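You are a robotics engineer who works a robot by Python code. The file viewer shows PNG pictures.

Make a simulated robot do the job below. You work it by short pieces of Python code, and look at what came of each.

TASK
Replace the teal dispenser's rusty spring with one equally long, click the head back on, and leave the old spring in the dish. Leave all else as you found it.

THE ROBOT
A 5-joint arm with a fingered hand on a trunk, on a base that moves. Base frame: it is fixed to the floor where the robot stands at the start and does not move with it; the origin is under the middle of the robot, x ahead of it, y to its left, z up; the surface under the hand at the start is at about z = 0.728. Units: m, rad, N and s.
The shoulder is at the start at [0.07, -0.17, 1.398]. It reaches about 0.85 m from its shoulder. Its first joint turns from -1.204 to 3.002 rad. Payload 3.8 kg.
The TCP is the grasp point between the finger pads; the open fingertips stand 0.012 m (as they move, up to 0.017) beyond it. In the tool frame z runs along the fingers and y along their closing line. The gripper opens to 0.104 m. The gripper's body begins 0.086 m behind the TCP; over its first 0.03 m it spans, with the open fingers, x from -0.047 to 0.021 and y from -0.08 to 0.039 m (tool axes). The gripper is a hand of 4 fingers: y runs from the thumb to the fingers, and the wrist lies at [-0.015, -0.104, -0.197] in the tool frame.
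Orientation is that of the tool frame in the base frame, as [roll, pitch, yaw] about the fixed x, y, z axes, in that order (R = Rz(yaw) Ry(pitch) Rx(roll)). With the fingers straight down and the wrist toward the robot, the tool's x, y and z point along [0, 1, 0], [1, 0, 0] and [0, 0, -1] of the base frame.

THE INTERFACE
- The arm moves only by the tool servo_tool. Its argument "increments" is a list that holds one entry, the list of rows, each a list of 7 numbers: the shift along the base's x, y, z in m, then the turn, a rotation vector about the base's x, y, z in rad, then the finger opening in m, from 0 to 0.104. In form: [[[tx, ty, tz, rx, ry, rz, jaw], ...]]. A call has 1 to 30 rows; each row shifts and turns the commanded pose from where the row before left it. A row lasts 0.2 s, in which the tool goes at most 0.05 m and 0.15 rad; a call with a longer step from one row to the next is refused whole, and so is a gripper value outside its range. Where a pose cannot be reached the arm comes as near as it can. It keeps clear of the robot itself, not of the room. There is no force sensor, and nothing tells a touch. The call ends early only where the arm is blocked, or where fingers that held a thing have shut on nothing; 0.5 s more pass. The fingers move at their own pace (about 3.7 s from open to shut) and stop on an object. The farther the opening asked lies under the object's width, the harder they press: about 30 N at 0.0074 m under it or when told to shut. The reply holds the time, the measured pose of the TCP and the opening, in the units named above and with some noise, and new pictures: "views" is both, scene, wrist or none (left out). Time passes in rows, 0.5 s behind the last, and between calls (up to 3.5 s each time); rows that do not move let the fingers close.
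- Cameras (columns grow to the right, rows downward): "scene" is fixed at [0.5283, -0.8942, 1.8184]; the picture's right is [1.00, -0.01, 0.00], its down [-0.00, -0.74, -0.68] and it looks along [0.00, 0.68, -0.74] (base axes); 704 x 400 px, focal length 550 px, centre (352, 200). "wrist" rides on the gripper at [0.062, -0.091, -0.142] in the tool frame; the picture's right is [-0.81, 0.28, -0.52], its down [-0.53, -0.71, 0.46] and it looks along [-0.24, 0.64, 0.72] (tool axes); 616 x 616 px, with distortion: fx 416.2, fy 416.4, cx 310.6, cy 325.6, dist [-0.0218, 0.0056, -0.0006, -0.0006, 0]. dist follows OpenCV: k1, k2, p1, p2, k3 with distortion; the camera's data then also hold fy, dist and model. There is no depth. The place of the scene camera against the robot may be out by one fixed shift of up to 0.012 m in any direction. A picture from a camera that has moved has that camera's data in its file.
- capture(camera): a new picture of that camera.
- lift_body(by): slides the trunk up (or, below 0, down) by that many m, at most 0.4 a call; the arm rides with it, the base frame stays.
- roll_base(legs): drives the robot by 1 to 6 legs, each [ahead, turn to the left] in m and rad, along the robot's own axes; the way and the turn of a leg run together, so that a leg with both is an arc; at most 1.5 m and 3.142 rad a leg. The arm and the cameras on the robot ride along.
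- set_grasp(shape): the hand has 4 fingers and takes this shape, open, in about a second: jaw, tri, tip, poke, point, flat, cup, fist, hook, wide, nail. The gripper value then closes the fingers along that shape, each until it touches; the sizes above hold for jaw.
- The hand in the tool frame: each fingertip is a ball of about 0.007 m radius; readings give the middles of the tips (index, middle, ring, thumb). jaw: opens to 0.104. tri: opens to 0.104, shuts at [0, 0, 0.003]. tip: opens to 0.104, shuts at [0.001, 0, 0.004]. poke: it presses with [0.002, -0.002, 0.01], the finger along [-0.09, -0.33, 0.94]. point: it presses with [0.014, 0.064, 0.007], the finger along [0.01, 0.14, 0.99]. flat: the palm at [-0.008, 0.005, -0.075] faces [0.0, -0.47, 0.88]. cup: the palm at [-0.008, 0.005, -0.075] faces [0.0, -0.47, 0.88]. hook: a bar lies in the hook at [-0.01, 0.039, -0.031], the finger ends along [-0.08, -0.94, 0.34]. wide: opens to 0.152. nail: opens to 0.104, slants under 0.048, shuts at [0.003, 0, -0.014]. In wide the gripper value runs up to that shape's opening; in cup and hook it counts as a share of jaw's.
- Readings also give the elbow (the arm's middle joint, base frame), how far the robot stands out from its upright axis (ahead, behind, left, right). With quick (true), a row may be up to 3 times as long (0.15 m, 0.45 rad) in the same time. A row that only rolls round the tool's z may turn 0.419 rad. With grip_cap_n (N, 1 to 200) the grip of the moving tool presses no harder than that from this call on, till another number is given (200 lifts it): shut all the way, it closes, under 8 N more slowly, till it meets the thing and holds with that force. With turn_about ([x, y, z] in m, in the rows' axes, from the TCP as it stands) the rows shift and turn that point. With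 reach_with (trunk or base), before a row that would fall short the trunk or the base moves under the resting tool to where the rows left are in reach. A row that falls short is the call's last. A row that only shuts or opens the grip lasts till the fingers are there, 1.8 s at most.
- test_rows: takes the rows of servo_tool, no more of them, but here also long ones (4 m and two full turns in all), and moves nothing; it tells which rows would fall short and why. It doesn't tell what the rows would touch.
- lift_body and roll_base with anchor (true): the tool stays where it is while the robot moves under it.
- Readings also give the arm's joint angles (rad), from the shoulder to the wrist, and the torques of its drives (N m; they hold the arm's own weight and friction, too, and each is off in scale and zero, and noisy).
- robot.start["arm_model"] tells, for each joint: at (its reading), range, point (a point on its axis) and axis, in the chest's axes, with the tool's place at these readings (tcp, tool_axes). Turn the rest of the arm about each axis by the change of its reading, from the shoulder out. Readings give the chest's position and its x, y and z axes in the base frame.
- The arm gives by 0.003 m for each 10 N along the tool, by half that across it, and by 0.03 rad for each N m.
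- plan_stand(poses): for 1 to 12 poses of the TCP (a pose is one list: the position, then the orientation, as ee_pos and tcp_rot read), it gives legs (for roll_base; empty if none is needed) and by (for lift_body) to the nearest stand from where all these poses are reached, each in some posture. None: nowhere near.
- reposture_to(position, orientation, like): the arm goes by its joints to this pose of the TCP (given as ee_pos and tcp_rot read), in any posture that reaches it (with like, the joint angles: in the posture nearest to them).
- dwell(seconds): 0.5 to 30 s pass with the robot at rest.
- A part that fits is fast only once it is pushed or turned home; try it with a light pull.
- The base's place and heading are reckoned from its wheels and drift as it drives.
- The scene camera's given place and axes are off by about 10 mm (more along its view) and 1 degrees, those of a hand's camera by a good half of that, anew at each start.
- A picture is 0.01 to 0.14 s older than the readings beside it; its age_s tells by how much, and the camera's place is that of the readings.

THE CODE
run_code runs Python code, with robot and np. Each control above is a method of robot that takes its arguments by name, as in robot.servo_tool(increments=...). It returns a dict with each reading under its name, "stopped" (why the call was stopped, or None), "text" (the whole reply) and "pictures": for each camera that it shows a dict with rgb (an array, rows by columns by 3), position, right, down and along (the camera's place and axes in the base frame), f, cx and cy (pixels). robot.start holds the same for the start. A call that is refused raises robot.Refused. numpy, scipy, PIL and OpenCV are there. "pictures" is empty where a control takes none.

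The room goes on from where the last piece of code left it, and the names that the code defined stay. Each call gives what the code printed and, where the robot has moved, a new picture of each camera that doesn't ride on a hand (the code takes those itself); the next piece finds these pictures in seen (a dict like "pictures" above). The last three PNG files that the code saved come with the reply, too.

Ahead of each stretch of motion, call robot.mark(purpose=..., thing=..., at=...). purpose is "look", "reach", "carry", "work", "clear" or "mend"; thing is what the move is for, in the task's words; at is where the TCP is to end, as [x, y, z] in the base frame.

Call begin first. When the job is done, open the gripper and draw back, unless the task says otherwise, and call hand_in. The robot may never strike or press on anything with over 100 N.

Request:
begin()

```text
The code runs in /workdir/runs/start0.
time_s: 0.0
ee_pos: [0.4591, -0.4098, 1.0282]
tcp_rot: [3.141, 0.0, 1.573]
grip_width: 0.1038
shape: jaw
fingertips: [[0.0058, 0.0577, 0.002], [-0.0102, 0.0588, 0.0045], [-0.0282, 0.0582, -0.0006], [-0.0003, -0.0601, 0.0021]]
joint angles: [-0.925, 2.021, 0.0, 1.873, 0.0, -0.302, 2.021]
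joint torques: [9.97, 8.11, 0.43, -1.12, -0.19, -0.48, 0.1]
elbow: [0.2058, -0.4745, 1.4651]
trunk travel left (down, up): [-0.851, 0.089]
robot x, y, heading: [0.0031, 0.0018, -0.001]
stands out: [0.535, 0.272, 0.309, 0.549]
chest position: [-0.0006, -0.0005, 1.3988]
chest axes: [[1.0, 0.0, 0.0], [0.0, 1.0, 0.0003], [0.0, -0.0003, 1.0]]
at 0 s; pictures: scene
```

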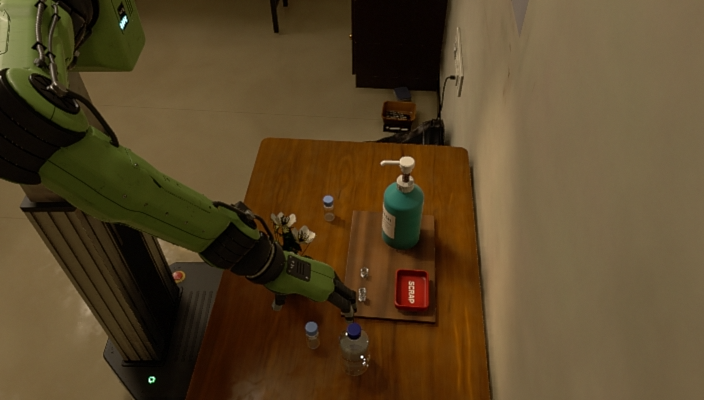

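```python
from PIL import Image
import json
print({k:v for k,v in robot.start.items() if k not in('pictures',)})
r=robot.capture(camera='scene'); ps=r['pictures']['scene']
w=robot.capture(camera='wrist'); pw=w['pictures']['wrist']
print({k:v for k,v in ps.items() if k!='rgb'})
print({k:v for k,v in pw.items() if k!='rgb'})
def crop(p,x0,y0,x1,y1,s,name):
    im=p['rgb'] if isinstance(p,dict) else p
    Image.fromarray(np.asarray(im).astype(np.uint8)[y0:y1,x0:x1]).resize((int((x1-x0)*s),int((y1-y0)*s)),Image.BICUBIC).save(name)
crop(ps,250,130,490,400,4,'s.png')
crop(pw,0,0,616,616,1.6,'w.png')
```

```text
{'stopped': None, 'text': 'time_s: 0.0\nee_pos: [0.4591, -0.4098, 1.0282]\ntcp_rot: [3.141, 0.0, 1.573]\ngrip_width: 0.1038\nshape: jaw\nfingertips: [[0.0058, 0.0577, 0.002], [-0.0102, 0.0588, 0.0045], [-0.0282, 0.0582, -0.0006], [-0.0003, -0.0601, 0.0021]]\njoint angles: [-0.925, 2.021, 0.0, 1.873, 0.0, -0.302, 2.021]\njoint torques: [9.97, 8.11, 0.43, -1.12, -0.19, -0.48, 0.1]\nelbow: [0.2058, -0.4745, 1.4651]\ntrunk travel left (down, up): [-0.851, 0.089]\nrobot x, y, heading: [0.0031, 0.0018, -0.001]\nstands out: [0.535, 0.272, 0.309, 0.549]\nchest position: [-0.0006, -0.0005, 1.3988]\nchest axes: [[1.0, 0.0, 0.0], [0.0, 1.0, 0.0003], [0.0, -0.0003, 1.0]]', 'time_s': 0.0, 'ee_pos': [0.4591, -0.4098, 1.0282], 'tcp_rot': [3.141, 0.0, 1.573], 'grip_width': 0.1038, 'shape': 'jaw', 'fingertips': [[0.0058, 0.0577, 0.002], [-0.0102, 0.0588, 0.0045], [-0.0282, 0.0582, -0.0006], [-0.0003, -0.0601, 0.0021]], 'joint angles': [-0.925, 2.021, 0.0, 1.873, 0.0, -0.302, 2.021], 'joint torques': [9.97, 8.11, 0.43, -1.12, -0.19, -0.48, 0.1], 'elbow': [0.2058, -0.4745, 1.4651], 'trunk travel left (down, up)': [-0.851, 0.089], 'robot x, y, heading': [0.0031, 0.0018, -0.001], 'stands out':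 [0.535, 0.272, 0.309, 0.549], 'chest position': [-0.0006, -0.0005, 1.3988], 'chest axes': [[1.0, 0.0, 0.0], [0.0, 1.0, 0.0003], [0.0, -0.0003, 1.0]], 'arm_model': {'at': [-0.92502, 2.02074, 0.0, 1.87344, 0.0, -0.30247, 2.02074], 'range': [[-1.15192, 2.96706], [-0.40143, 2.56563], [0.0, 0.0], [0.03491, 2.51327], [0.0, 0.0], [-2.00713, 2.00713], [-3.00197, 3.00197]], 'point': [[0.0699, -0.1, 0.0001], [0.0699, -0.1692, 0.0001], [0.1053, -0.2609, 0.0268], [0.2057, -0.4749, 0.0654], [0.2636, -0.4761, -0.0105], [0.3543, -0.4244, -0.1725], [0.3875, -0.4244, -0.2164]], 'axis': [[0.0, -1.0, 0.0003], [-0.6019, 0.0002, 0.7986], [0.0, 0.0, 0.0], [0.7191, 0.435, 0.5419], [0.0, 0.0, 0.0], [0.7191, 0.435, 0.5419], [0.6018, -0.0001, -0.7986]], 'slides': [False, False, False, False, False, False, False], 'tcp': [0.4588, -0.4094, -0.3697], 'tool_axes': [[0.0, 1.0, -0.0001], [1.0, 0.0, 0.0], [0.0, -0.0001, -1.0]]}}
{'position': array([ 0.5283, -0.8942,  1.8184]), 'right': array([ 1.    , -0.0051,  0.    ]), 'down': array([-0.0037, -0.7357, -0.6773]), 'along': array([ 0.0034,  0.6773, -0.7357]), 'f': 549.5, 'cx': 352.0, 'cy': 200.0, 'age_s': 0.021}
{'position': array([ 0.3684, -0.3469,  1.1696]), 'right': array([ 0.2751, -0.8107,  0.5168]), 'down': array([-0.7139, -0.5323, -0.4549]), 'along': array([ 0.6439, -0.2438, -0.7252]), 'f': 416.2, 'cx': 310.6, 'cy': 325.6, 'fy': 416.4, 'dist': array([-0.0218,  0.0056, -0.0006, -0.0006,  0.    ]), 'model': 'radial', 'age_s': 0.017}
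at 0 s; pictures: s.png, w.png
```

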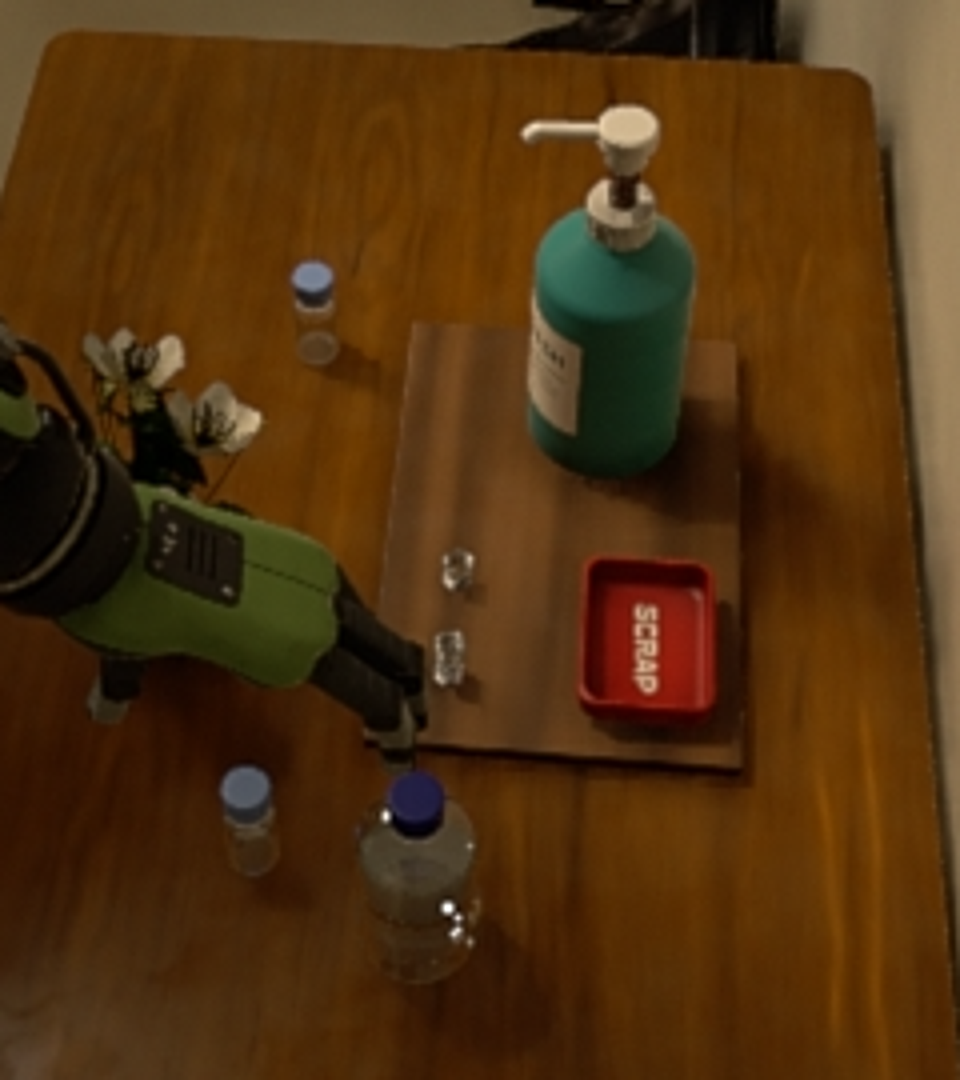

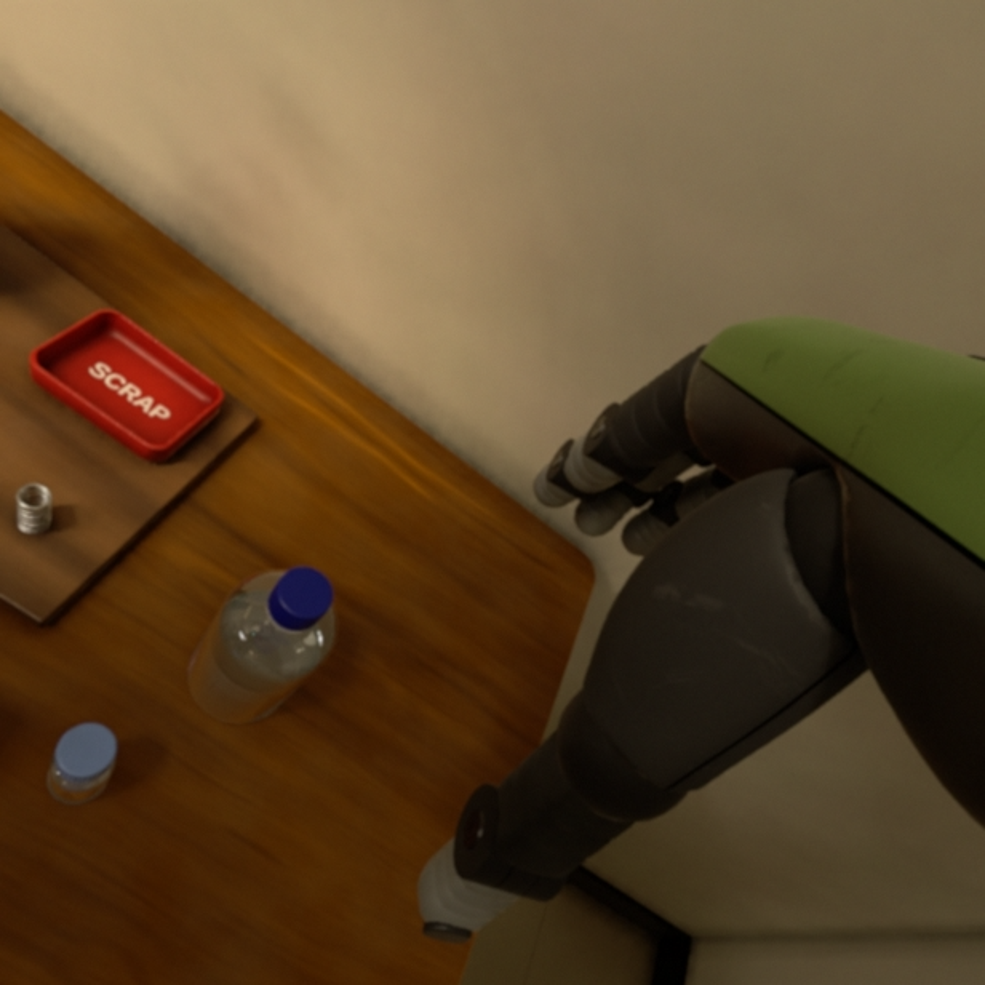

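```python
import cv2
from scipy.spatial.transform import Rotation as Rot
def avg(cam,n=8):
    ims=[];
    for i in range(n):
        r=robot.capture(camera=cam); p=r['pictures'][cam]; ims.append(p)
    q=dict(ims[-1]); q['rgb']=np.mean([np.asarray(p['rgb'],float) for p in ims],0)
    for k in('position','right','down','along'): q[k]=np.mean([p[k] for p in ims],0)
    q['r']={k:v for k,v in r.items() if k not in('pictures','text')}
    return q
def ray(p,u,v):
    if 'dist' in p:
        K=np.array([[p['f'],0,p['cx']],[0,p['fy'],p['cy']],[0,0,1]])
        x,y=cv2.undistortPoints(np.array([[[u,v]]],float),K,np.array(p['dist']))[0,0]
    else: x=(u-p['cx'])/p['f'];y=(v-p['cy'])/p['f']
    d=x*np.array(p['right'])+y*np.array(p['down'])+np.array(p['along'])
    return np.array(p['position']),d/np.linalg.norm(d)
def onz(p,u,v,z):
    o,d=ray(p,u,v); return o+d*(z-o[2])/d[2]
def proj(p,X):
    X=np.atleast_2d(X)-p['position']
    c=np.stack([X@p['right'],X@p['down'],X@p['along']],1)
    if 'dist' in p:
        K=np.array([[p['f'],0,p['cx']],[0,p['fy'],p['cy']],[0,0,1]])
        return cv2.projectPoints(c,np.zeros(3),np.zeros(3),K,np.array(p['dist']))[0][:,0]
    return np.stack([p['cx']+p['f']*c[:,0]/c[:,2],p['cy']+p['f']*c[:,1]/c[:,2]],1)
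def tri(*obs):
    A=np.zeros((3,3));b=np.zeros(3);rs=[]
    for p,u,v in obs:
        o,d=ray(p,u,v);M=np.eye(3)-np.outer(d,d);A+=M;b+=M@o;rs.append((o,M))
    X=np.linalg.solve(A,b)
    return X,[round(float(np.linalg.norm(M@(X-o))),4) for o,M in rs]
def crop(p,x0,y0,x1,y1,s,name,g=1.0,grid=0):
    im=np.asarray(p['rgb'] if isinstance(p,dict) else p,float)
    im=255*(np.clip(im,0,255)/255)**g
    I=Image.fromarray(im.astype(np.uint8)[y0:y1,x0:x1]).resize((int((x1-x0)*s),int((y1-y0)*s)),Image.BICUBIC)
    if grid:
        from PIL import ImageDraw
        D=ImageDraw.Draw(I)
        for x in range((x0//grid+1)*grid,x1,grid):
            X=(x-x0+.5)*s; D.line([X,0,X,8],fill='yellow');D.text((X+2,8),str(x),fill='yellow')
            for y in range((y0//grid+1)*grid,y1,grid):
                Y=(y-y0+.5)*s; D.point([(X,Y),(X+1,Y),(X,Y+1),(X+1,Y+1)],fill='cyan')
        for y in range((y0//grid+1)*grid,y1,grid):
            Y=(y-y0+.5)*s; D.line([0,Y,8,Y],fill='yellow');D.text((10,Y-4),str(y),fill='yellow')
    I.save(name); return I
np.set_printoptions(precision=4,suppress=True)
S0=avg('scene',12);W0=avg('wrist',8)
print(S0['r'])
crop(S0,370,145,440,255,9,'a.png',.8,10)
crop(S0,340,255,440,330,10,'b.png',.8,10)
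crop(W0,0,180,180,400,5,'c.png',.8,20)
```

```text
{'stopped': None, 'taken': ''}
at 0 s; pictures: a.png, b.png, c.png
```

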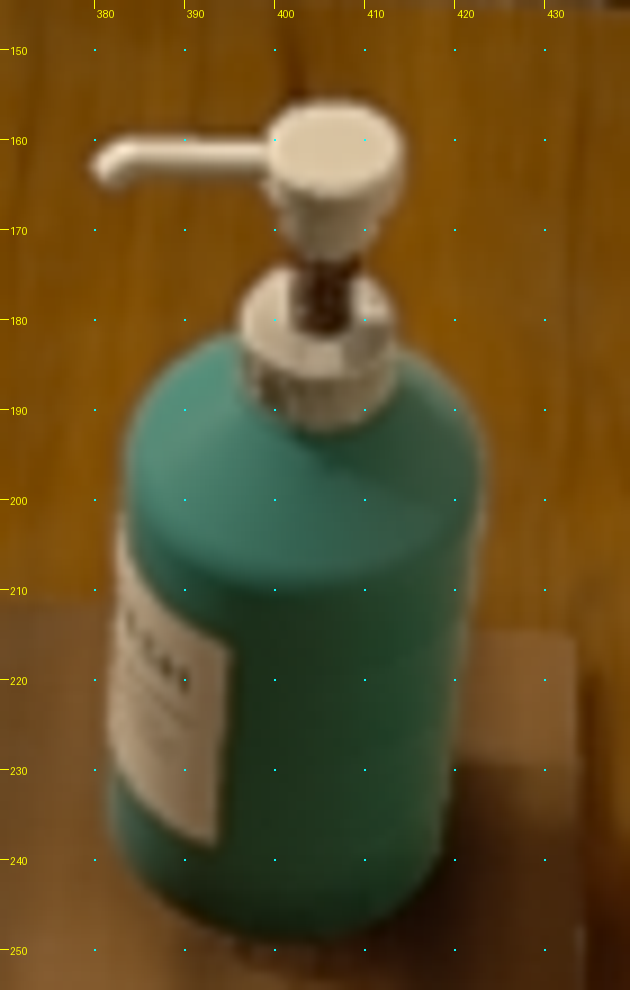

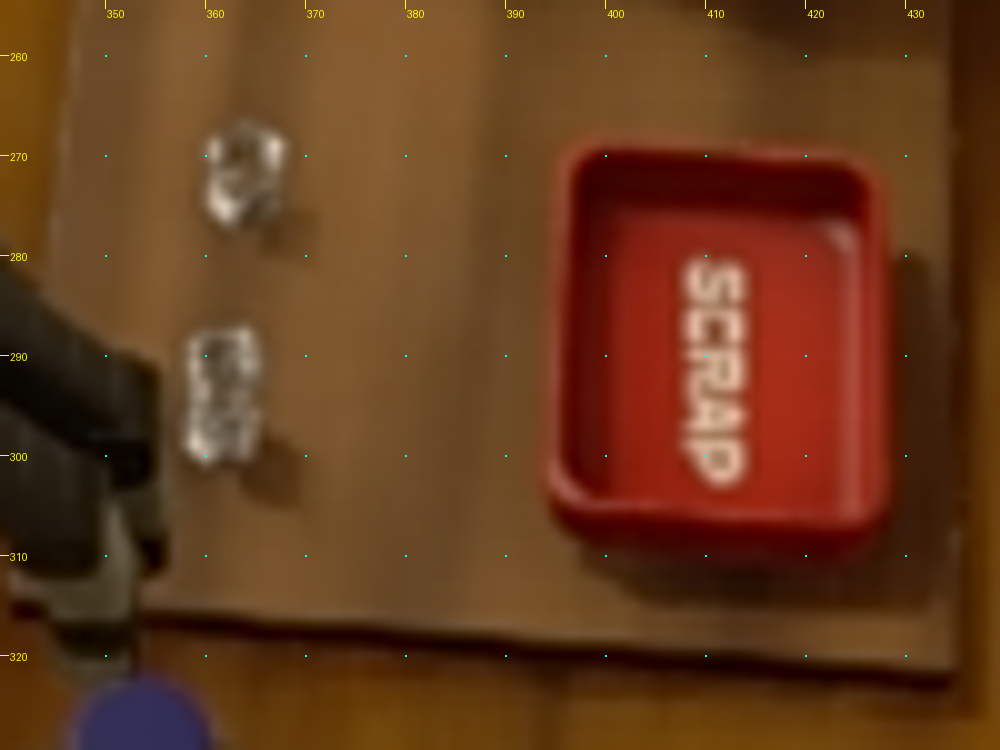

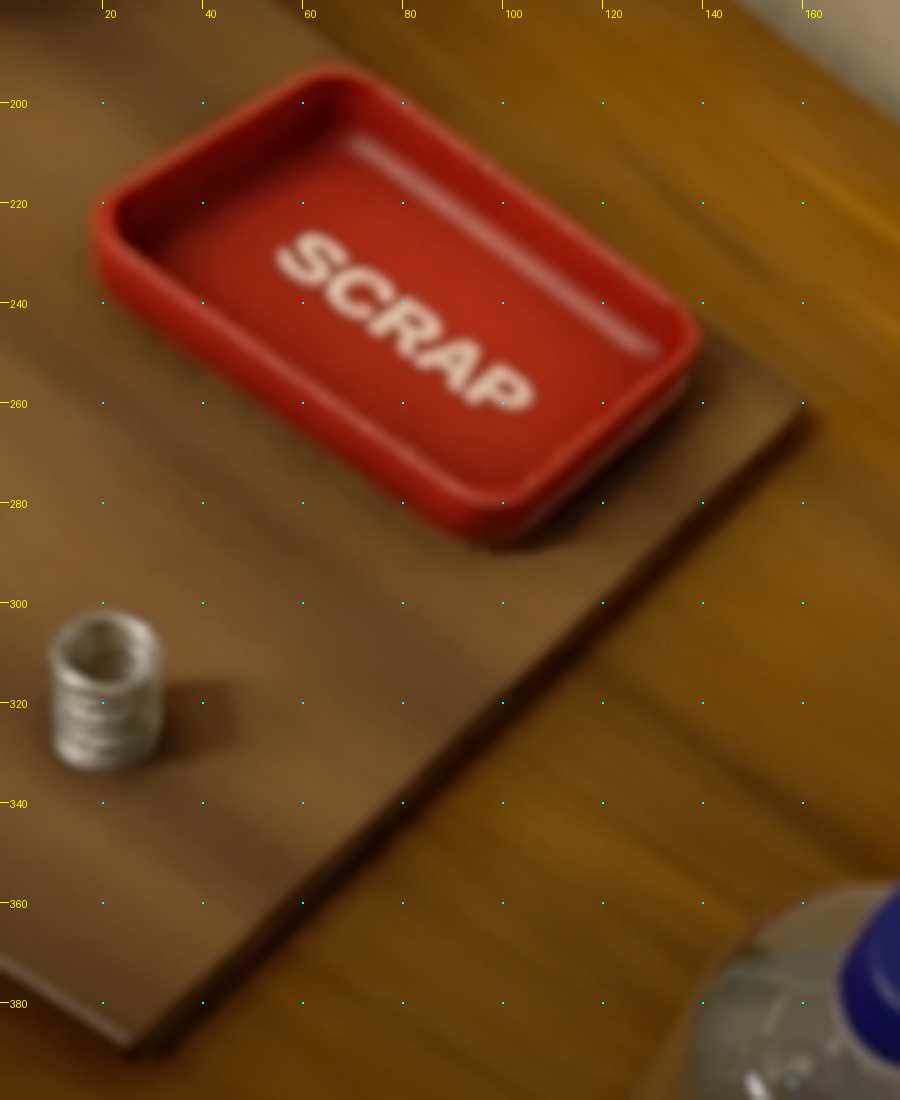

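```python
print('board corner FR',tri((S0,435,321),(W0,160.5,260)))
print('board corner NR',tri((S0,340.5,314.3),(W0,26,388)))
print('SCRAP R',tri((S0,411,291.5),(W0,81,245)))
print('long spring top',tri((S0,362,289.8),(W0,20.5,310)))
print('bottle cap',tri((S0,354,328.5),(W0,189.5,371)))
print('vial cap',tri((S0,311.5,326.5),(W0,54,468)))
for n,(u,v) in dict(FR=(435,321),NR=(340.5,314.3),FL=(433.5,215),NL=(353.5,210.5),sL=(361.5,298),sS=(363.5,274.5),dish=(411,291.5),disp=(400,235)).items():
    print(n,onz(S0,u,v,.736))
for n,(u,v) in dict(FR=(160.5,260),NR=(26,388),sL=(21,325),dish=(81,245)).items():
    print(n,onz(W0,u,v,.736))
crop(S0,180,130,500,400,3.5,'a.png',.7,20)
```

```text
board corner FR (array([ 0.7118, -0.273 ,  0.7383]), [0.0069, 0.0069])
board corner NR (array([ 0.5015, -0.256 ,  0.7436]), [0.006, 0.006])
SCRAP R (array([ 0.6649, -0.198 ,  0.7422]), [0.0062, 0.0062])
long spring top (array([ 0.5504, -0.213 ,  0.7729]), [0.0069, 0.0069])
bottle cap (array([ 0.5302, -0.3644,  0.8721]), [0.0063, 0.0063])
vial cap (array([ 0.4422, -0.3209,  0.8065]), [0.0062, 0.0062])
FR [ 0.7162 -0.2648  0.736 ]
NR [ 0.5057 -0.2467  0.736 ]
FL [0.7459 0.0479 0.736 ]
NL [0.5371 0.0647 0.736 ]
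sL [ 0.5536 -0.2042  0.736 ]
sS [ 0.5595 -0.1389  0.736 ]
dish [ 0.6688 -0.1872  0.736 ]
disp [ 0.6541 -0.0187  0.736 ]
FR [ 0.7075 -0.2781  0.736 ]
NR [ 0.4988 -0.2585  0.736 ]
sL [ 0.5486 -0.2171  0.736 ]
dish [ 0.6643 -0.2016  0.736 ]
at 0 s; pictures: a.png
```

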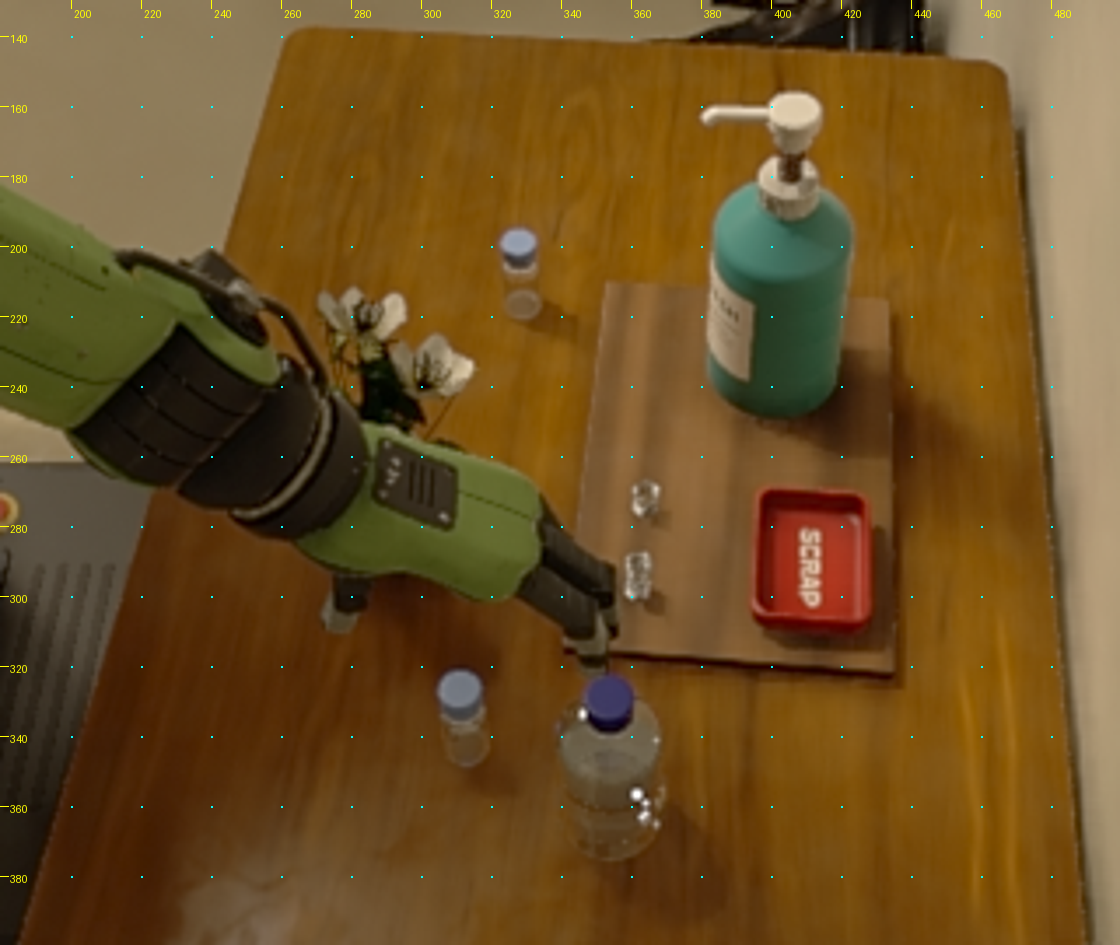

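```python
from scipy.optimize import least_squares
AM=robot.start['arm_model']
q0=np.array(AM['at']);PT=np.array(AM['point']);AX=np.array(AM['axis']);RG=np.array(AM['range'])
ACT=[0,1,3,5,6]
def fk(q,chest=np.array([0,0,1.3988]),full=False):
    R=np.eye(3);t=np.zeros(3);pts=[]
    for i in range(7):
        pts.append(R@PT[i]+t+chest)
        if i in ACT:
            Ri=Rot.from_rotvec(AX[i]/np.linalg.norm(AX[i])*(q[i]-q0[i])).as_matrix()
            t=R@(PT[i]-Ri@PT[i])+t;R=R@Ri
    p=R@np.array(AM['tcp'])+t+chest;Rt=R@np.array(AM['tool_axes']).T
    return (p,Rt,pts) if full else (p,Rt)
print(fk(q0))
def Rdown(psi): # psi: heading of tool y in base
    y=np.array([np.cos(psi),np.sin(psi),0]);z=np.array([0,0,-1.]);return np.stack([np.cross(y,z),y,z],1)
def ik_trunk(p,R,qi=None,h0=0,bxy=(0,0)):
    qi=q0 if qi is None else qi
    def f(x):
        q=q0.copy();q[ACT]=x[:5];pp,RR=fk(q,np.array([bxy[0],bxy[1],1.3988+x[5]]))
        return np.r_[pp-p,0.3*Rot.from_matrix(RR@R.T).as_rotvec()]
    s=least_squares(f,np.r_[qi[ACT],h0],bounds=(np.r_[RG[ACT,0],-.851],np.r_[RG[ACT,1],.089]))
    return s.x,np.linalg.norm(s.fun)
o,d=ray(S0,406.5,161);print('head top',o+d*(-0.02-o[1])/d[1])
o,d=ray(S0,405,180);print('collar top',o+d*(-0.02-o[1])/d[1])
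for n,p in dict(head=[.65,-.03,.965],sL=[.55,-.215,.76],sS=[.555,-.15,.755],dish=[.665,-.2,.77]).items():
    print(n)
    for deg in range(-60,121,10):
        best=min((ik_trunk(np.array(p),Rdown(np.radians(deg)),h0=h) for h in(0,-.2,-.4)),key=lambda a:a[1])
        if best[1]<.03: print('  ',deg,best[0],round(best[1],4))
```

```text
(array([ 0.4588, -0.4094,  1.0291]), array([[ 0.    ,  1.    ,  0.    ],
       [ 1.    ,  0.    , -0.0001],
       [-0.0001,  0.    , -1.    ]]))
head top [ 0.6516 -0.02    0.9938]
collar top [ 0.6525 -0.02    0.9349]
head
sL
sS
dish
at 0 s; pictures: none, as the robot has not moved
```

```python
rng=np.random.default_rng(0)
def ik_multi(p,R,n=8,bxy=(0,0)):
    out=[]
    for k in range(n):
        qi=q0.copy()
        if k: qi[ACT]=rng.uniform(RG[ACT,0]+.01,RG[ACT,1]-.01)
        out.append(ik_trunk(np.array(p),R,qi,h0=rng.uniform(-.5,0),bxy=bxy))
    return sorted(out,key=lambda a:a[1])
import time;t=time.time()
for n,p in dict(head=[.65,-.03,.975],sL=[.55,-.215,.76],dish=[.665,-.2,.77]).items():
    print(n)
    for deg in range(-60,121,15):
        best=ik_multi(p,Rdown(np.radians(deg)),6)[0]
        print('  ',deg,best[0],round(best[1],4))
print(time.time()-t)
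```

```text
head
   -60 [ 1.0371 -0.0668  0.0349 -0.7738  1.0046  0.089 ] 0.1877
   -45 [ 2.222  -0.2004  0.0349 -1.8139  0.8856 -0.5949] 0.1222
   -30 [ 0.5886 -0.0855  0.889  -0.9115  0.4476  0.089 ] 0.1262
   -15 [ 2.2455 -0.1934  0.0349 -1.6667  0.4065 -0.6158] 0.0441
   0 [ 2.2156 -0.2     0.0783 -1.6481  0.2003 -0.6123] 0.0
   15 [ 1.323  -0.2177  1.3246 -2.0071 -0.0719 -0.4105] 0.005
   30 [ 0.7943 -0.2473  1.4837 -1.6833 -0.383  -0.1777] 0.0216
   45 [ 0.7864 -0.2812  1.4442 -1.6953 -0.6003 -0.162 ] 0.0573
   60 [-0.2565  2.5656  2.0752  0.3251  1.9121 -0.3414] 0.2611
   75 [ 0.7795 -0.3231  1.2998 -1.7419 -1.0704 -0.1153] 0.1156
   90 [-0.3477  2.5656  2.      0.5743  1.3665 -0.3106] 0.2883
   105 [ 0.8282 -0.3189  1.0473 -1.8184 -1.5969 -0.0668] 0.145
   120 [-0.4873  2.5656  1.9052  0.8055  0.7797 -0.2733] 0.3045
sL
   -60 [ 0.4704  0.2771  1.9503 -2.0071  0.9186 -0.3448] 0.0978
   -45 [ 0.514   0.2488  2.008  -2.0071  0.6759 -0.376 ] 0.0688
   -30 [ 0.5564  0.2048  2.0375 -2.0071  0.4428 -0.3985] 0.0364
   -15 [ 0.5895  0.151   2.0467 -2.0071  0.2173 -0.4118] 0.002
   0 [ 0.5558  0.0638  0.1943 -0.1041  0.0032  0.058 ] 0.0203
   15 [-0.5581  2.5656  2.0435 -0.074   2.4117 -0.4605] 0.0413
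   30 [-0.4215  2.5656  1.9577  0.2259  2.2421 -0.5208] 0.0383
   45 [-0.3509  2.5656  1.881   0.4652  2.0567 -0.5568] 0.0518
   60 [-0.3588  2.5347  1.8443  0.612   1.8138 -0.5526] 0.0722
   75 [-0.4043  2.5072  1.8108  0.7391  1.5489 -0.5346] 0.0901
   90 [-0.4726  2.5354  1.7484  0.8858  1.2939 -0.5205] 0.1037
   105 [-0.5619  2.5656  1.6759  1.0246  1.0243 -0.5021] 0.1114
   120 [-0.6498  2.5656  1.618   1.1296  0.749  -0.4794] 0.1173
dish
   -60 [ 0.7575  0.1943  1.465  -1.7942  0.8709 -0.349 ] 0.1228
   -45 [ 0.7715  0.1727  1.5125 -1.7576  0.6335 -0.3712] 0.0917
   -30 [ 0.7875  0.1406  1.5329 -1.726   0.4104 -0.3858] 0.0564
   -15 [ 0.8009  0.1024  1.5344 -1.702   0.1966 -0.3929] 0.0186
   0 [ 0.8904  0.0486  0.0349 -0.2799 -0.0135 -0.047 ] 0.015
   15 [ 2.2081  0.0618  0.0349 -1.6183 -0.2725 -0.8066] 0.0468
   30 [ 2.1824  0.051   0.0349 -1.6461 -0.4832 -0.7887] 0.0913
   45 [ 0.8147 -0.0517  1.3686 -1.6812 -0.6772 -0.3455] 0.1287
   60 [ 0.8273 -0.075   1.2575 -1.6919 -0.9275 -0.3184] 0.1567
   75 [ 0.8627 -0.0851  1.0956 -1.7059 -1.1998 -0.2903] 0.1771
   90 [-0.5316  2.5656  1.6204  0.8521  1.2671 -0.514 ] 0.1936
   105 [ 1.1128 -0.0519  0.5943 -1.8143 -1.828  -0.2956] 0.1856
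   120 [ 1.6668  0.0483  0.0349 -2.0071 -2.2422 -0.4852] 0.1666
8.733243465423584
at 0 s; pictures: none, as the robot has not moved
```

```python
def Rg(psi,tau,phi=0):
    # tau>0: tool x tips upward (index on top); phi: tilt about tool x
    return Rdown(np.radians(psi))@Rot.from_euler('y',tau,degrees=True).as_matrix()@Rot.from_euler('x',phi,degrees=True).as_matrix()
print(Rg(-90,90))
def ik_psi(p,tau,h,qi,phi=0,bxy=(0,0)):
    a=Rg(0,tau,phi).T@np.array([0,0,1.])
    def f(x):
        q=q0.copy();q[ACT]=x;pp,RR=fk(q,np.array([bxy[0],bxy[1],1.3988+h]))
        return np.r_[pp-p,0.3*(RR@a-[0,0,1])]
    s=least_squares(f,np.clip(qi[ACT],RG[ACT,0]+1e-4,RG[ACT,1]-1e-4),bounds=(RG[ACT,0],RG[ACT,1]))
    q=q0.copy();q[ACT]=s.x;pp,RR,pts=fk(q,np.array([bxy[0],bxy[1],1.3988+h]),True)
    return q,np.linalg.norm(s.fun),np.degrees(np.arctan2(RR[1,1],RR[0,1])),pts
def allsol(p,tau,h,n=6,phi=0,bxy=(0,0)):
    out=[]
    for k in range(n):
        qi=q0.copy()
        if k==1: qi[ACT]=[.5,.3,1.5,-1,0]
        if k>1: qi[ACT]=rng.uniform(RG[ACT,0]+.01,RG[ACT,1]-.01)
        q,e,psi,pts=ik_psi(np.array(p),tau,h,qi,phi,bxy)
        if e<1e-4 and all(np.abs(q-o[0]).max()>.02 for o in out): out.append((q,psi,pts))
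    return out
for n,p in dict(head=[.65,-.03,.985],sL=[.55,-.215,.76]).items():
    print(n)
    for tau in(-45,-20,0,20,45,70,90):
        for h in(0.08,0,-.1,-.2,-.3,-.4):
            for q,psi,pts in allsol(p,tau,h):
                print(f'  tau {tau} h {h} psi {psi:.0f}',q[ACT].round(2),'elbow',pts[3].round(2),'wrist',pts[5].round(2))
```

```text
[[ 0.  0.  1.]
 [ 0. -1.  0.]
 [ 1.  0. -0.]]
head
  tau -45 h 0.08 psi 58 [ 0.33 -0.25  1.17 -0.57 -1.32] elbow [ 0.21 -0.08  1.18] wrist [ 0.49 -0.05  1.14]
  tau -45 h 0 psi 60 [ 0.33 -0.29  1.46 -0.86 -1.36] elbow [ 0.2  -0.07  1.1 ] wrist [ 0.49 -0.06  1.14]
  tau -45 h -0.1 psi 63 [ 0.42 -0.32  1.68 -1.18 -1.38] elbow [ 0.23 -0.06  1.02] wrist [ 0.49 -0.06  1.14]
  tau -45 h -0.2 psi 65 [ 0.59 -0.33  1.8  -1.48 -1.36] elbow [ 0.27 -0.06  0.95] wrist [ 0.49 -0.07  1.14]
  tau -45 h -0.3 psi 66 [ 0.82 -0.33  1.82 -1.71 -1.3 ] elbow [ 0.33 -0.06  0.9 ] wrist [ 0.49 -0.07  1.14]
  tau -45 h -0.4 psi 65 [ 1.09 -0.31  1.73 -1.87 -1.2 ] elbow [ 0.37 -0.07  0.88] wrist [ 0.49 -0.07  1.14]
  tau -20 h 0.08 psi 43 [ 0.5  -0.22  1.07 -0.88 -0.83] elbow [ 0.26 -0.1   1.2 ] wrist [ 0.54 -0.06  1.18]
  tau -20 h 0 psi 45 [ 0.52 -0.24  1.32 -1.15 -0.86] elbow [ 0.26 -0.09  1.13] wrist [ 0.54 -0.07  1.18]
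  tau -20 h -0.1 psi 47 [ 0.62 -0.26  1.51 -1.45 -0.86] elbow [ 0.28 -0.08  1.05] wrist [ 0.54 -0.07  1.18]
  tau -20 h -0.2 psi 48 [ 0.79 -0.27  1.59 -1.7  -0.83] elbow [ 0.32 -0.08  0.99] wrist [ 0.54 -0.07  1.18]
  tau -20 h -0.3 psi 47 [ 1.02 -0.27  1.56 -1.88 -0.76] elbow [ 0.36 -0.08  0.95] wrist [ 0.54 -0.07  1.18]
  tau -20 h -0.4 psi 44 [ 1.27 -0.26  1.43 -1.99 -0.66] elbow [ 0.39 -0.08  0.93] wrist [ 0.54 -0.06  1.18]
  tau 0 h 0.08 psi 17 [ 0.56 -0.18  1.   -0.94 -0.26] elbow [ 0.27 -0.11  1.21] wrist [ 0.55 -0.08  1.18]
  tau 0 h 0 psi 19 [ 0.58 -0.2   1.25 -1.21 -0.28] elbow [ 0.28 -0.1   1.14] wrist [ 0.56 -0.08  1.18]
  tau 0 h -0.1 psi 21 [ 0.68 -0.22  1.44 -1.5  -0.28] elbow [ 0.3  -0.1   1.06] wrist [ 0.56 -0.08  1.18]
  tau 0 h -0.2 psi 21 [ 0.85 -0.23  1.51 -1.74 -0.25] elbow [ 0.34 -0.09  1.  ] wrist [ 0.56 -0.08  1.18]
  tau 0 h -0.3 psi 20 [ 1.06 -0.23  1.48 -1.91 -0.18] elbow [ 0.37 -0.09  0.96] wrist [ 0.56 -0.08  1.18]
  tau 20 h 0.08 psi -11 [ 0.48 -0.16  1.09 -0.86  0.33] elbow [ 0.25 -0.12  1.19] wrist [ 0.53 -0.09  1.17]
  tau 20 h 0 psi -9 [ 0.49 -0.18  1.35 -1.14  0.31] elbow [ 0.25 -0.11  1.12] wrist [ 0.53 -0.09  1.17]
  tau 20 h -0.1 psi -8 [ 0.59 -0.19  1.54 -1.43  0.3 ] elbow [ 0.28 -0.1   1.04] wrist [ 0.54 -0.1   1.17]
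  tau 20 h -0.2 psi -7 [ 0.76 -0.2   1.63 -1.69  0.32] elbow [ 0.32 -0.1   0.98] wrist [ 0.54 -0.1   1.17]
  tau 20 h -0.3 psi -7 [ 0.98 -0.2   1.61 -1.89  0.37] elbow [ 0.36 -0.1   0.94] wrist [ 0.54 -0.1   1.17]
  tau 45 h 0.08 psi -35 [ 0.31 -0.16  1.17 -0.52  0.85] elbow [ 0.2  -0.12  1.17] wrist [ 0.48 -0.09  1.11]
  tau 45 h 0 psi -33 [ 0.3  -0.18  1.46 -0.81  0.82] elbow [ 0.2  -0.11  1.09] wrist [ 0.48 -0.1   1.11]
  tau 45 h -0.1 psi -31 [ 0.38 -0.2   1.7  -1.13  0.8 ] elbow [ 0.22 -0.1   1.  ] wrist [ 0.48 -0.1   1.11]
  tau 45 h -0.2 psi -30 [ 0.54 -0.21  1.84 -1.43  0.81] elbow [ 0.27 -0.1   0.93] wrist [ 0.48 -0.11  1.11]
  tau 45 h -0.3 psi -29 [ 0.77 -0.21  1.87 -1.69  0.85] elbow [ 0.32 -0.1   0.88] wrist [ 0.49 -0.11  1.11]
  tau 45 h -0.4 psi -29 [ 1.03 -0.2   1.8  -1.88  0.91] elbow [ 0.37 -0.1   0.85] wrist [ 0.49 -0.11  1.11]
  tau 70 h 0.08 psi -46 [ 0.26 -0.16  0.95  0.07  1.2 ] elbow [ 0.19 -0.12  1.16] wrist [ 0.44 -0.09  1.04]
  tau 70 h 0 psi -46 [ 0.18 -0.19  1.36 -0.25  1.16] elbow [ 0.16 -0.1   1.08] wrist [ 0.44 -0.09  1.04]
  tau 70 h -0.1 psi -45 [ 0.19 -0.23  1.69 -0.6   1.12] elbow [ 0.16 -0.09  0.98] wrist [ 0.44 -0.09  1.04]
  tau 70 h -0.2 psi -43 [ 0.31 -0.26  1.9  -0.93  1.1 ] elbow [ 0.2  -0.08  0.9 ] wrist [ 0.44 -0.1   1.04]
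  tau 70 h -0.3 psi -40 [ 0.51 -0.25  2.01 -1.25  1.13] elbow [ 0.26 -0.08  0.83] wrist [ 0.45 -0.11  1.04]
  tau 70 h -0.4 psi -39 [ 0.78 -0.24  2.02 -1.52  1.18] elbow [ 0.32 -0.09  0.78] wrist [ 0.45 -0.11  1.04]
  tau 90 h 0 psi -51 [ 0.21 -0.19  1.06  0.3   1.39] elbow [ 0.17 -0.11  1.08] wrist [ 0.43 -0.07  0.97]
  tau 90 h -0.1 psi -51 [ 0.14 -0.25  1.5  -0.08  1.32] elbow [ 0.15 -0.09  0.98] wrist [ 0.43 -0.07  0.97]
  tau 90 h -0.2 psi -50 [ 0.19 -0.3   1.79 -0.42  1.27] elbow [ 0.16 -0.07  0.89] wrist [ 0.43 -0.08  0.97]
  tau 90 h -0.3 psi -47 [ 0.34 -0.32  1.98 -0.76  1.27] elbow [ 0.2  -0.06  0.8 ] wrist [ 0.43 -0.09  0.97]
  tau 90 h -0.4 psi -44 [ 0.57 -0.3   2.06 -1.08  1.32] elbow [ 0.27 -0.07  0.74] wrist [ 0.44 -0.1   0.97]
sL
  tau -45 h 0 psi 42 [ 0.15  0.03  0.94 -0.12 -0.99] elbow [ 0.15 -0.18  1.07] wrist [ 0.39 -0.19  0.91]
  tau -45 h -0.1 psi 41 [ 0.02  0.05  1.48 -0.53 -0.97] elbow [ 0.11 -0.18  0.96] wrist [ 0.39 -0.19  0.91]
  tau -45 h -0.2 psi 41 [ 0.02  0.06  1.83 -0.88 -0.96] elbow [ 0.11 -0.19  0.86] wrist [ 0.39 -0.19  0.91]
  tau -45 h -0.3 psi 40 [ 0.12  0.06  2.08 -1.24 -0.95] elbow [ 0.14 -0.19  0.77] wrist [ 0.39 -0.18  0.91]
  tau -45 h -0.4 psi 39 [ 0.33  0.07  2.23 -1.6  -0.95] elbow [ 0.21 -0.19  0.69] wrist [ 0.39 -0.18  0.91]
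  tau -20 h 0 psi 20 [ 0.24  0.06  0.98 -0.5  -0.46] elbow [ 0.18 -0.19  1.08] wrist [ 0.43 -0.2   0.95]
  tau -20 h -0.1 psi 19 [ 0.15  0.07  1.46 -0.89 -0.43] elbow [ 0.15 -0.19  0.97] wrist [ 0.43 -0.2   0.95]
  tau -20 h -0.2 psi 18 [ 0.18  0.09  1.77 -1.24 -0.41] elbow [ 0.16 -0.2   0.87] wrist [ 0.43 -0.2   0.95]
  tau -20 h -0.3 psi 17 [ 0.31  0.1   1.98 -1.57 -0.4 ] elbow [ 0.2  -0.2   0.79] wrist [ 0.43 -0.19  0.95]
  tau -20 h -0.4 psi 16 [ 0.53  0.1   2.08 -1.89 -0.41] elbow [ 0.27 -0.2   0.72] wrist [ 0.44 -0.19  0.95]
  tau 0 h 0 psi -8 [ 0.27  0.09  0.96 -0.58  0.14] elbow [ 0.19 -0.2   1.08] wrist [ 0.44 -0.22  0.96]
  tau 0 h -0.1 psi -9 [ 0.18  0.11  1.44 -0.98  0.18] elbow [ 0.16 -0.21  0.97] wrist [ 0.44 -0.21  0.96]
  tau 0 h -0.2 psi -11 [ 0.22  0.13  1.75 -1.33  0.21] elbow [ 0.17 -0.21  0.88] wrist [ 0.44 -0.21  0.96]
  tau 0 h -0.3 psi -13 [ 0.35  0.14  1.95 -1.66  0.22] elbow [ 0.21 -0.22  0.79] wrist [ 0.44 -0.21  0.96]
  tau 0 h -0.4 psi -14 [ 0.56  0.15  2.04 -1.97  0.21] elbow [ 0.27 -0.22  0.73] wrist [ 0.45 -0.2   0.96]
  tau 20 h 0 psi -33 [ 0.2   0.11  0.98 -0.47  0.71] elbow [ 0.17 -0.21  1.07] wrist [ 0.42 -0.23  0.94]
  tau 20 h -0.1 psi -34 [ 0.1   0.14  1.47 -0.87  0.75] elbow [ 0.13 -0.22  0.97] wrist [ 0.42 -0.22  0.94]
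  tau 20 h -0.2 psi -36 [ 0.13  0.16  1.8  -1.22  0.79] elbow [ 0.14 -0.22  0.87] wrist [ 0.42 -0.22  0.94]
  tau 20 h -0.3 psi -39 [ 0.25  0.18  2.02 -1.57  0.81] elbow [ 0.18 -0.23  0.78] wrist [ 0.42 -0.21  0.94]
  tau 20 h -0.4 psi -41 [ 0.46  0.19  2.14 -1.91  0.8 ] elbow [ 0.25 -0.23  0.71] wrist [ 0.42 -0.21  0.94]
  tau 45 h 0 psi -49 [ 0.15  0.12  0.83 -0.01  1.17] elbow [ 0.15 -0.21  1.07] wrist [ 0.37 -0.24  0.89]
  tau 45 h -0.1 psi -49 [-0.02  0.16  1.43 -0.45  1.22] elbow [ 0.09 -0.22  0.96] wrist [ 0.37 -0.23  0.89]
  tau 45 h -0.2 psi -51 [-0.05  0.2   1.81 -0.8   1.27] elbow [ 0.08 -0.24  0.87] wrist [ 0.37 -0.23  0.89]
  tau 45 h -0.3 psi -53 [ 0.03  0.24  2.09 -1.17  1.32] elbow [ 0.11 -0.25  0.77] wrist [ 0.37 -0.22  0.89]
  tau 45 h -0.4 psi -56 [ 0.23  0.24  2.27 -1.55  1.32] elbow [ 0.17 -0.25  0.68] wrist [ 0.37 -0.21  0.89]
  tau 70 h -0.1 psi -54 [-0.02  0.15  1.13  0.18  1.52] elbow [ 0.09 -0.22  0.96] wrist [ 0.33 -0.24  0.81]
  tau 70 h -0.2 psi -53 [-0.13  0.22  1.62 -0.2   1.58] elbow [ 0.05 -0.24  0.87] wrist [ 0.33 -0.25  0.81]
  tau 70 h -0.3 psi -54 [-0.14  0.29  1.97 -0.54  1.66] elbow [ 0.05 -0.27  0.77] wrist [ 0.33 -0.24  0.81]
  tau 70 h -0.4 psi -56 [-0.04  0.35  2.24 -0.92  1.72] elbow [ 0.09 -0.29  0.68] wrist [ 0.33 -0.23  0.81]
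  tau 90 h -0.1 psi -54 [0.19 0.13 0.55 0.84 1.7 ] elbow [ 0.16 -0.21  0.97] wrist [ 0.33 -0.24  0.75]
  tau 90 h -0.2 psi -52 [-0.08  0.19  1.32  0.34  1.76] elbow [ 0.07 -0.23  0.86] wrist [ 0.33 -0.25  0.75]
  tau 90 h -0.3 psi -50 [-0.16  0.29  1.74 -0.    1.85] elbow [ 0.05 -0.27  0.77] wrist [ 0.33 -0.26  0.74]
  tau 90 h -0.4 psi -50 [-0.14  0.41  2.05 -0.33  1.98] elbow [ 0.06 -0.31  0.69] wrist [ 0.33 -0.26  0.74]
at 0 s; pictures: none, as the robot has not moved
```

```python
CAMP=np.array([0.062,-0.091,-0.142])
Rs=Rot.from_euler('xyz',robot.start['tcp_rot']).as_matrix()
CAMR=Rs.T@np.stack([W0['right'],W0['down'],W0['along']],1)
def simcam(p,R):
    c=dict(W0);c['position']=p+R@CAMP;M=R@CAMR;c['right'],c['down'],c['along']=M.T;return c
head=np.array([.648,-.03,.985])
qg,e,psi,pts=ik_psi(head,-25,0,np.array([.5,-.2,0,1.3,0,-1.1,-.9]));pg,Rgr=fk(qg);print(qg,psi,Rgr)
pre=head-Rgr[:,2]*0.07
qp,e,psi,pts=ik_psi(pre,-25,0,qg);print(pre,qp,psi)
P=dict(head=head,sL=[.55,-.215,.75],sS=[.555,-.15,.75],fl=[.42,-.14,.89],dish=[.665,-.2,.74])
for s in np.linspace(0,1,11):
    q=q0+(qp-q0)*s;p,R,pts=fk(q,full=True);c=simcam(p,R)
    print(round(s,1),p.round(3),'z',R[:,2].round(2),'elbow',pts[3].round(2),'wrist',pts[5].round(2),{k:proj(c,np.array(v))[0].round().tolist() for k,v in P.items()})
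```

```text
[ 0.4772 -0.249   0.      1.3653  0.     -1.1203 -0.9818] 49.55026503825205 [[-0.6897  0.6488  0.3216]
 [ 0.588   0.761  -0.2742]
 [-0.4226  0.     -0.9063]]
[ 0.6255 -0.0108  1.0484] [ 0.478  -0.3129  0.      1.5807  0.     -1.3603 -1.0662] 55.08150647989209
0.0 [ 0.459 -0.409  1.029] z [ 0. -0. -1.] elbow [ 0.21 -0.47  1.46] wrist [ 0.35 -0.42  1.23] {'head': [-169.0, -167.0], 'sL': [20.0, 316.0], 'sS': [-45.0, 274.0], 'fl': [-346.0, 282.0], 'dish': [80.0, 242.0]}
0.1 [ 0.469 -0.471  1.047] z [ 0.16 -0.15 -0.98] elbow [ 0.14 -0.5   1.43] wrist [ 0.33 -0.45  1.22] {'head': [-509.0, -439.0], 'sL': [-176.0, 292.0], 'sS': [-274.0, 232.0], 'fl': [-1593.0, 43.0], 'dish': [-73.0, 217.0]}
0.2 [ 0.465 -0.519  1.048] z [ 0.23 -0.3  -0.92] elbow [ 0.09 -0.51  1.38] wrist [ 0.32 -0.47  1.21] {'head': [-3650.0, -3729.0], 'sL': [-456.0, 194.0], 'sS': [-709.0, 70.0], 'fl': [-723844.0, -193790.0], 'dish': [-254.0, 127.0]}
0.3 [ 0.455 -0.545  1.032] z [ 0.23 -0.42 -0.88] elbow [ 0.06 -0.5   1.31] wrist [ 0.31 -0.47  1.18] {'head': [-574954.0, -716472.0], 'sL': [-956.0, -46.0], 'sS': [-2606.0, -744.0], 'fl': [446101.0, 179916.0], 'dish': [-455.0, -37.0]}
0.4 [ 0.449 -0.544  1.001] z [ 0.17 -0.49 -0.86] elbow [ 0.04 -0.47  1.24] wrist [ 0.31 -0.45  1.15] {'head': [1856480045.0, 2984808163.0], 'sL': [-1495.0, -425.0], 'sS': [-9036.0, -4243.0], 'fl': [9760.0, 5355.0], 'dish': [-565.0, -222.0]}
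0.5 [ 0.454 -0.513  0.964] z [ 0.1  -0.51 -0.85] elbow [ 0.05 -0.43  1.17] wrist [ 0.33 -0.41  1.12] {'head': [15141235.0, 33053306.0], 'sL': [-893.0, -299.0], 'sS': [-4262.0, -2415.0], 'fl': [6040.0, 3931.0], 'dish': [-385.0, -224.0]}
0.6 [ 0.476 -0.452  0.933] z [ 0.05 -0.49 -0.87] elbow [ 0.08 -0.37  1.12] wrist [ 0.36 -0.36  1.1 ] {'head': [-22955592.0, -74249377.0], 'sL': [-314.0, -22.0], 'sS': [-683.0, -333.0], 'fl': [71941.0, 46234.0], 'dish': [-115.0, -75.0]}
0.7 [ 0.512 -0.365  0.918] z [ 0.04 -0.45 -0.89] elbow [ 0.12 -0.3   1.09] wrist [ 0.4 -0.3  1.1] {'head': [-546.0, -4856.0], 'sL': [-49.0, 181.0], 'sS': [-159.0, 52.0], 'fl': [-102304.0, -46805.0], 'dish': [74.0, 102.0]}
0.8 [ 0.556 -0.257  0.93 ] z [ 0.08 -0.41 -0.91] elbow [ 0.16 -0.22  1.08] wrist [ 0.45 -0.22  1.12] {'head': [302.0, -293.0], 'sL': [64.0, 367.0], 'sS': [10.0, 273.0], 'fl': [-624.0, 340.0], 'dish': [171.0, 279.0]}
0.9 [ 0.598 -0.137  0.973] z [ 0.18 -0.34 -0.92] elbow [ 0.21 -0.14  1.09] wrist [ 0.48 -0.14  1.17] {'head': [333.0, 156.0], 'sL': [49.0, 558.0], 'sS': [27.0, 464.0], 'fl': [-491.0, 753.0], 'dish': [174.0, 459.0]}
1.0 [ 0.625 -0.011  1.048] z [ 0.35 -0.24 -0.91] elbow [ 0.24 -0.06  1.13] wrist [ 0.51 -0.06  1.23] {'head': [246.0, 447.0], 'sL': [-157.0, 804.0], 'sS': [-124.0, 668.0], 'fl': [-2639.0, 2293.0], 'dish': [53.0, 665.0]}
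at 0 s; pictures: none, as the robot has not moved
```

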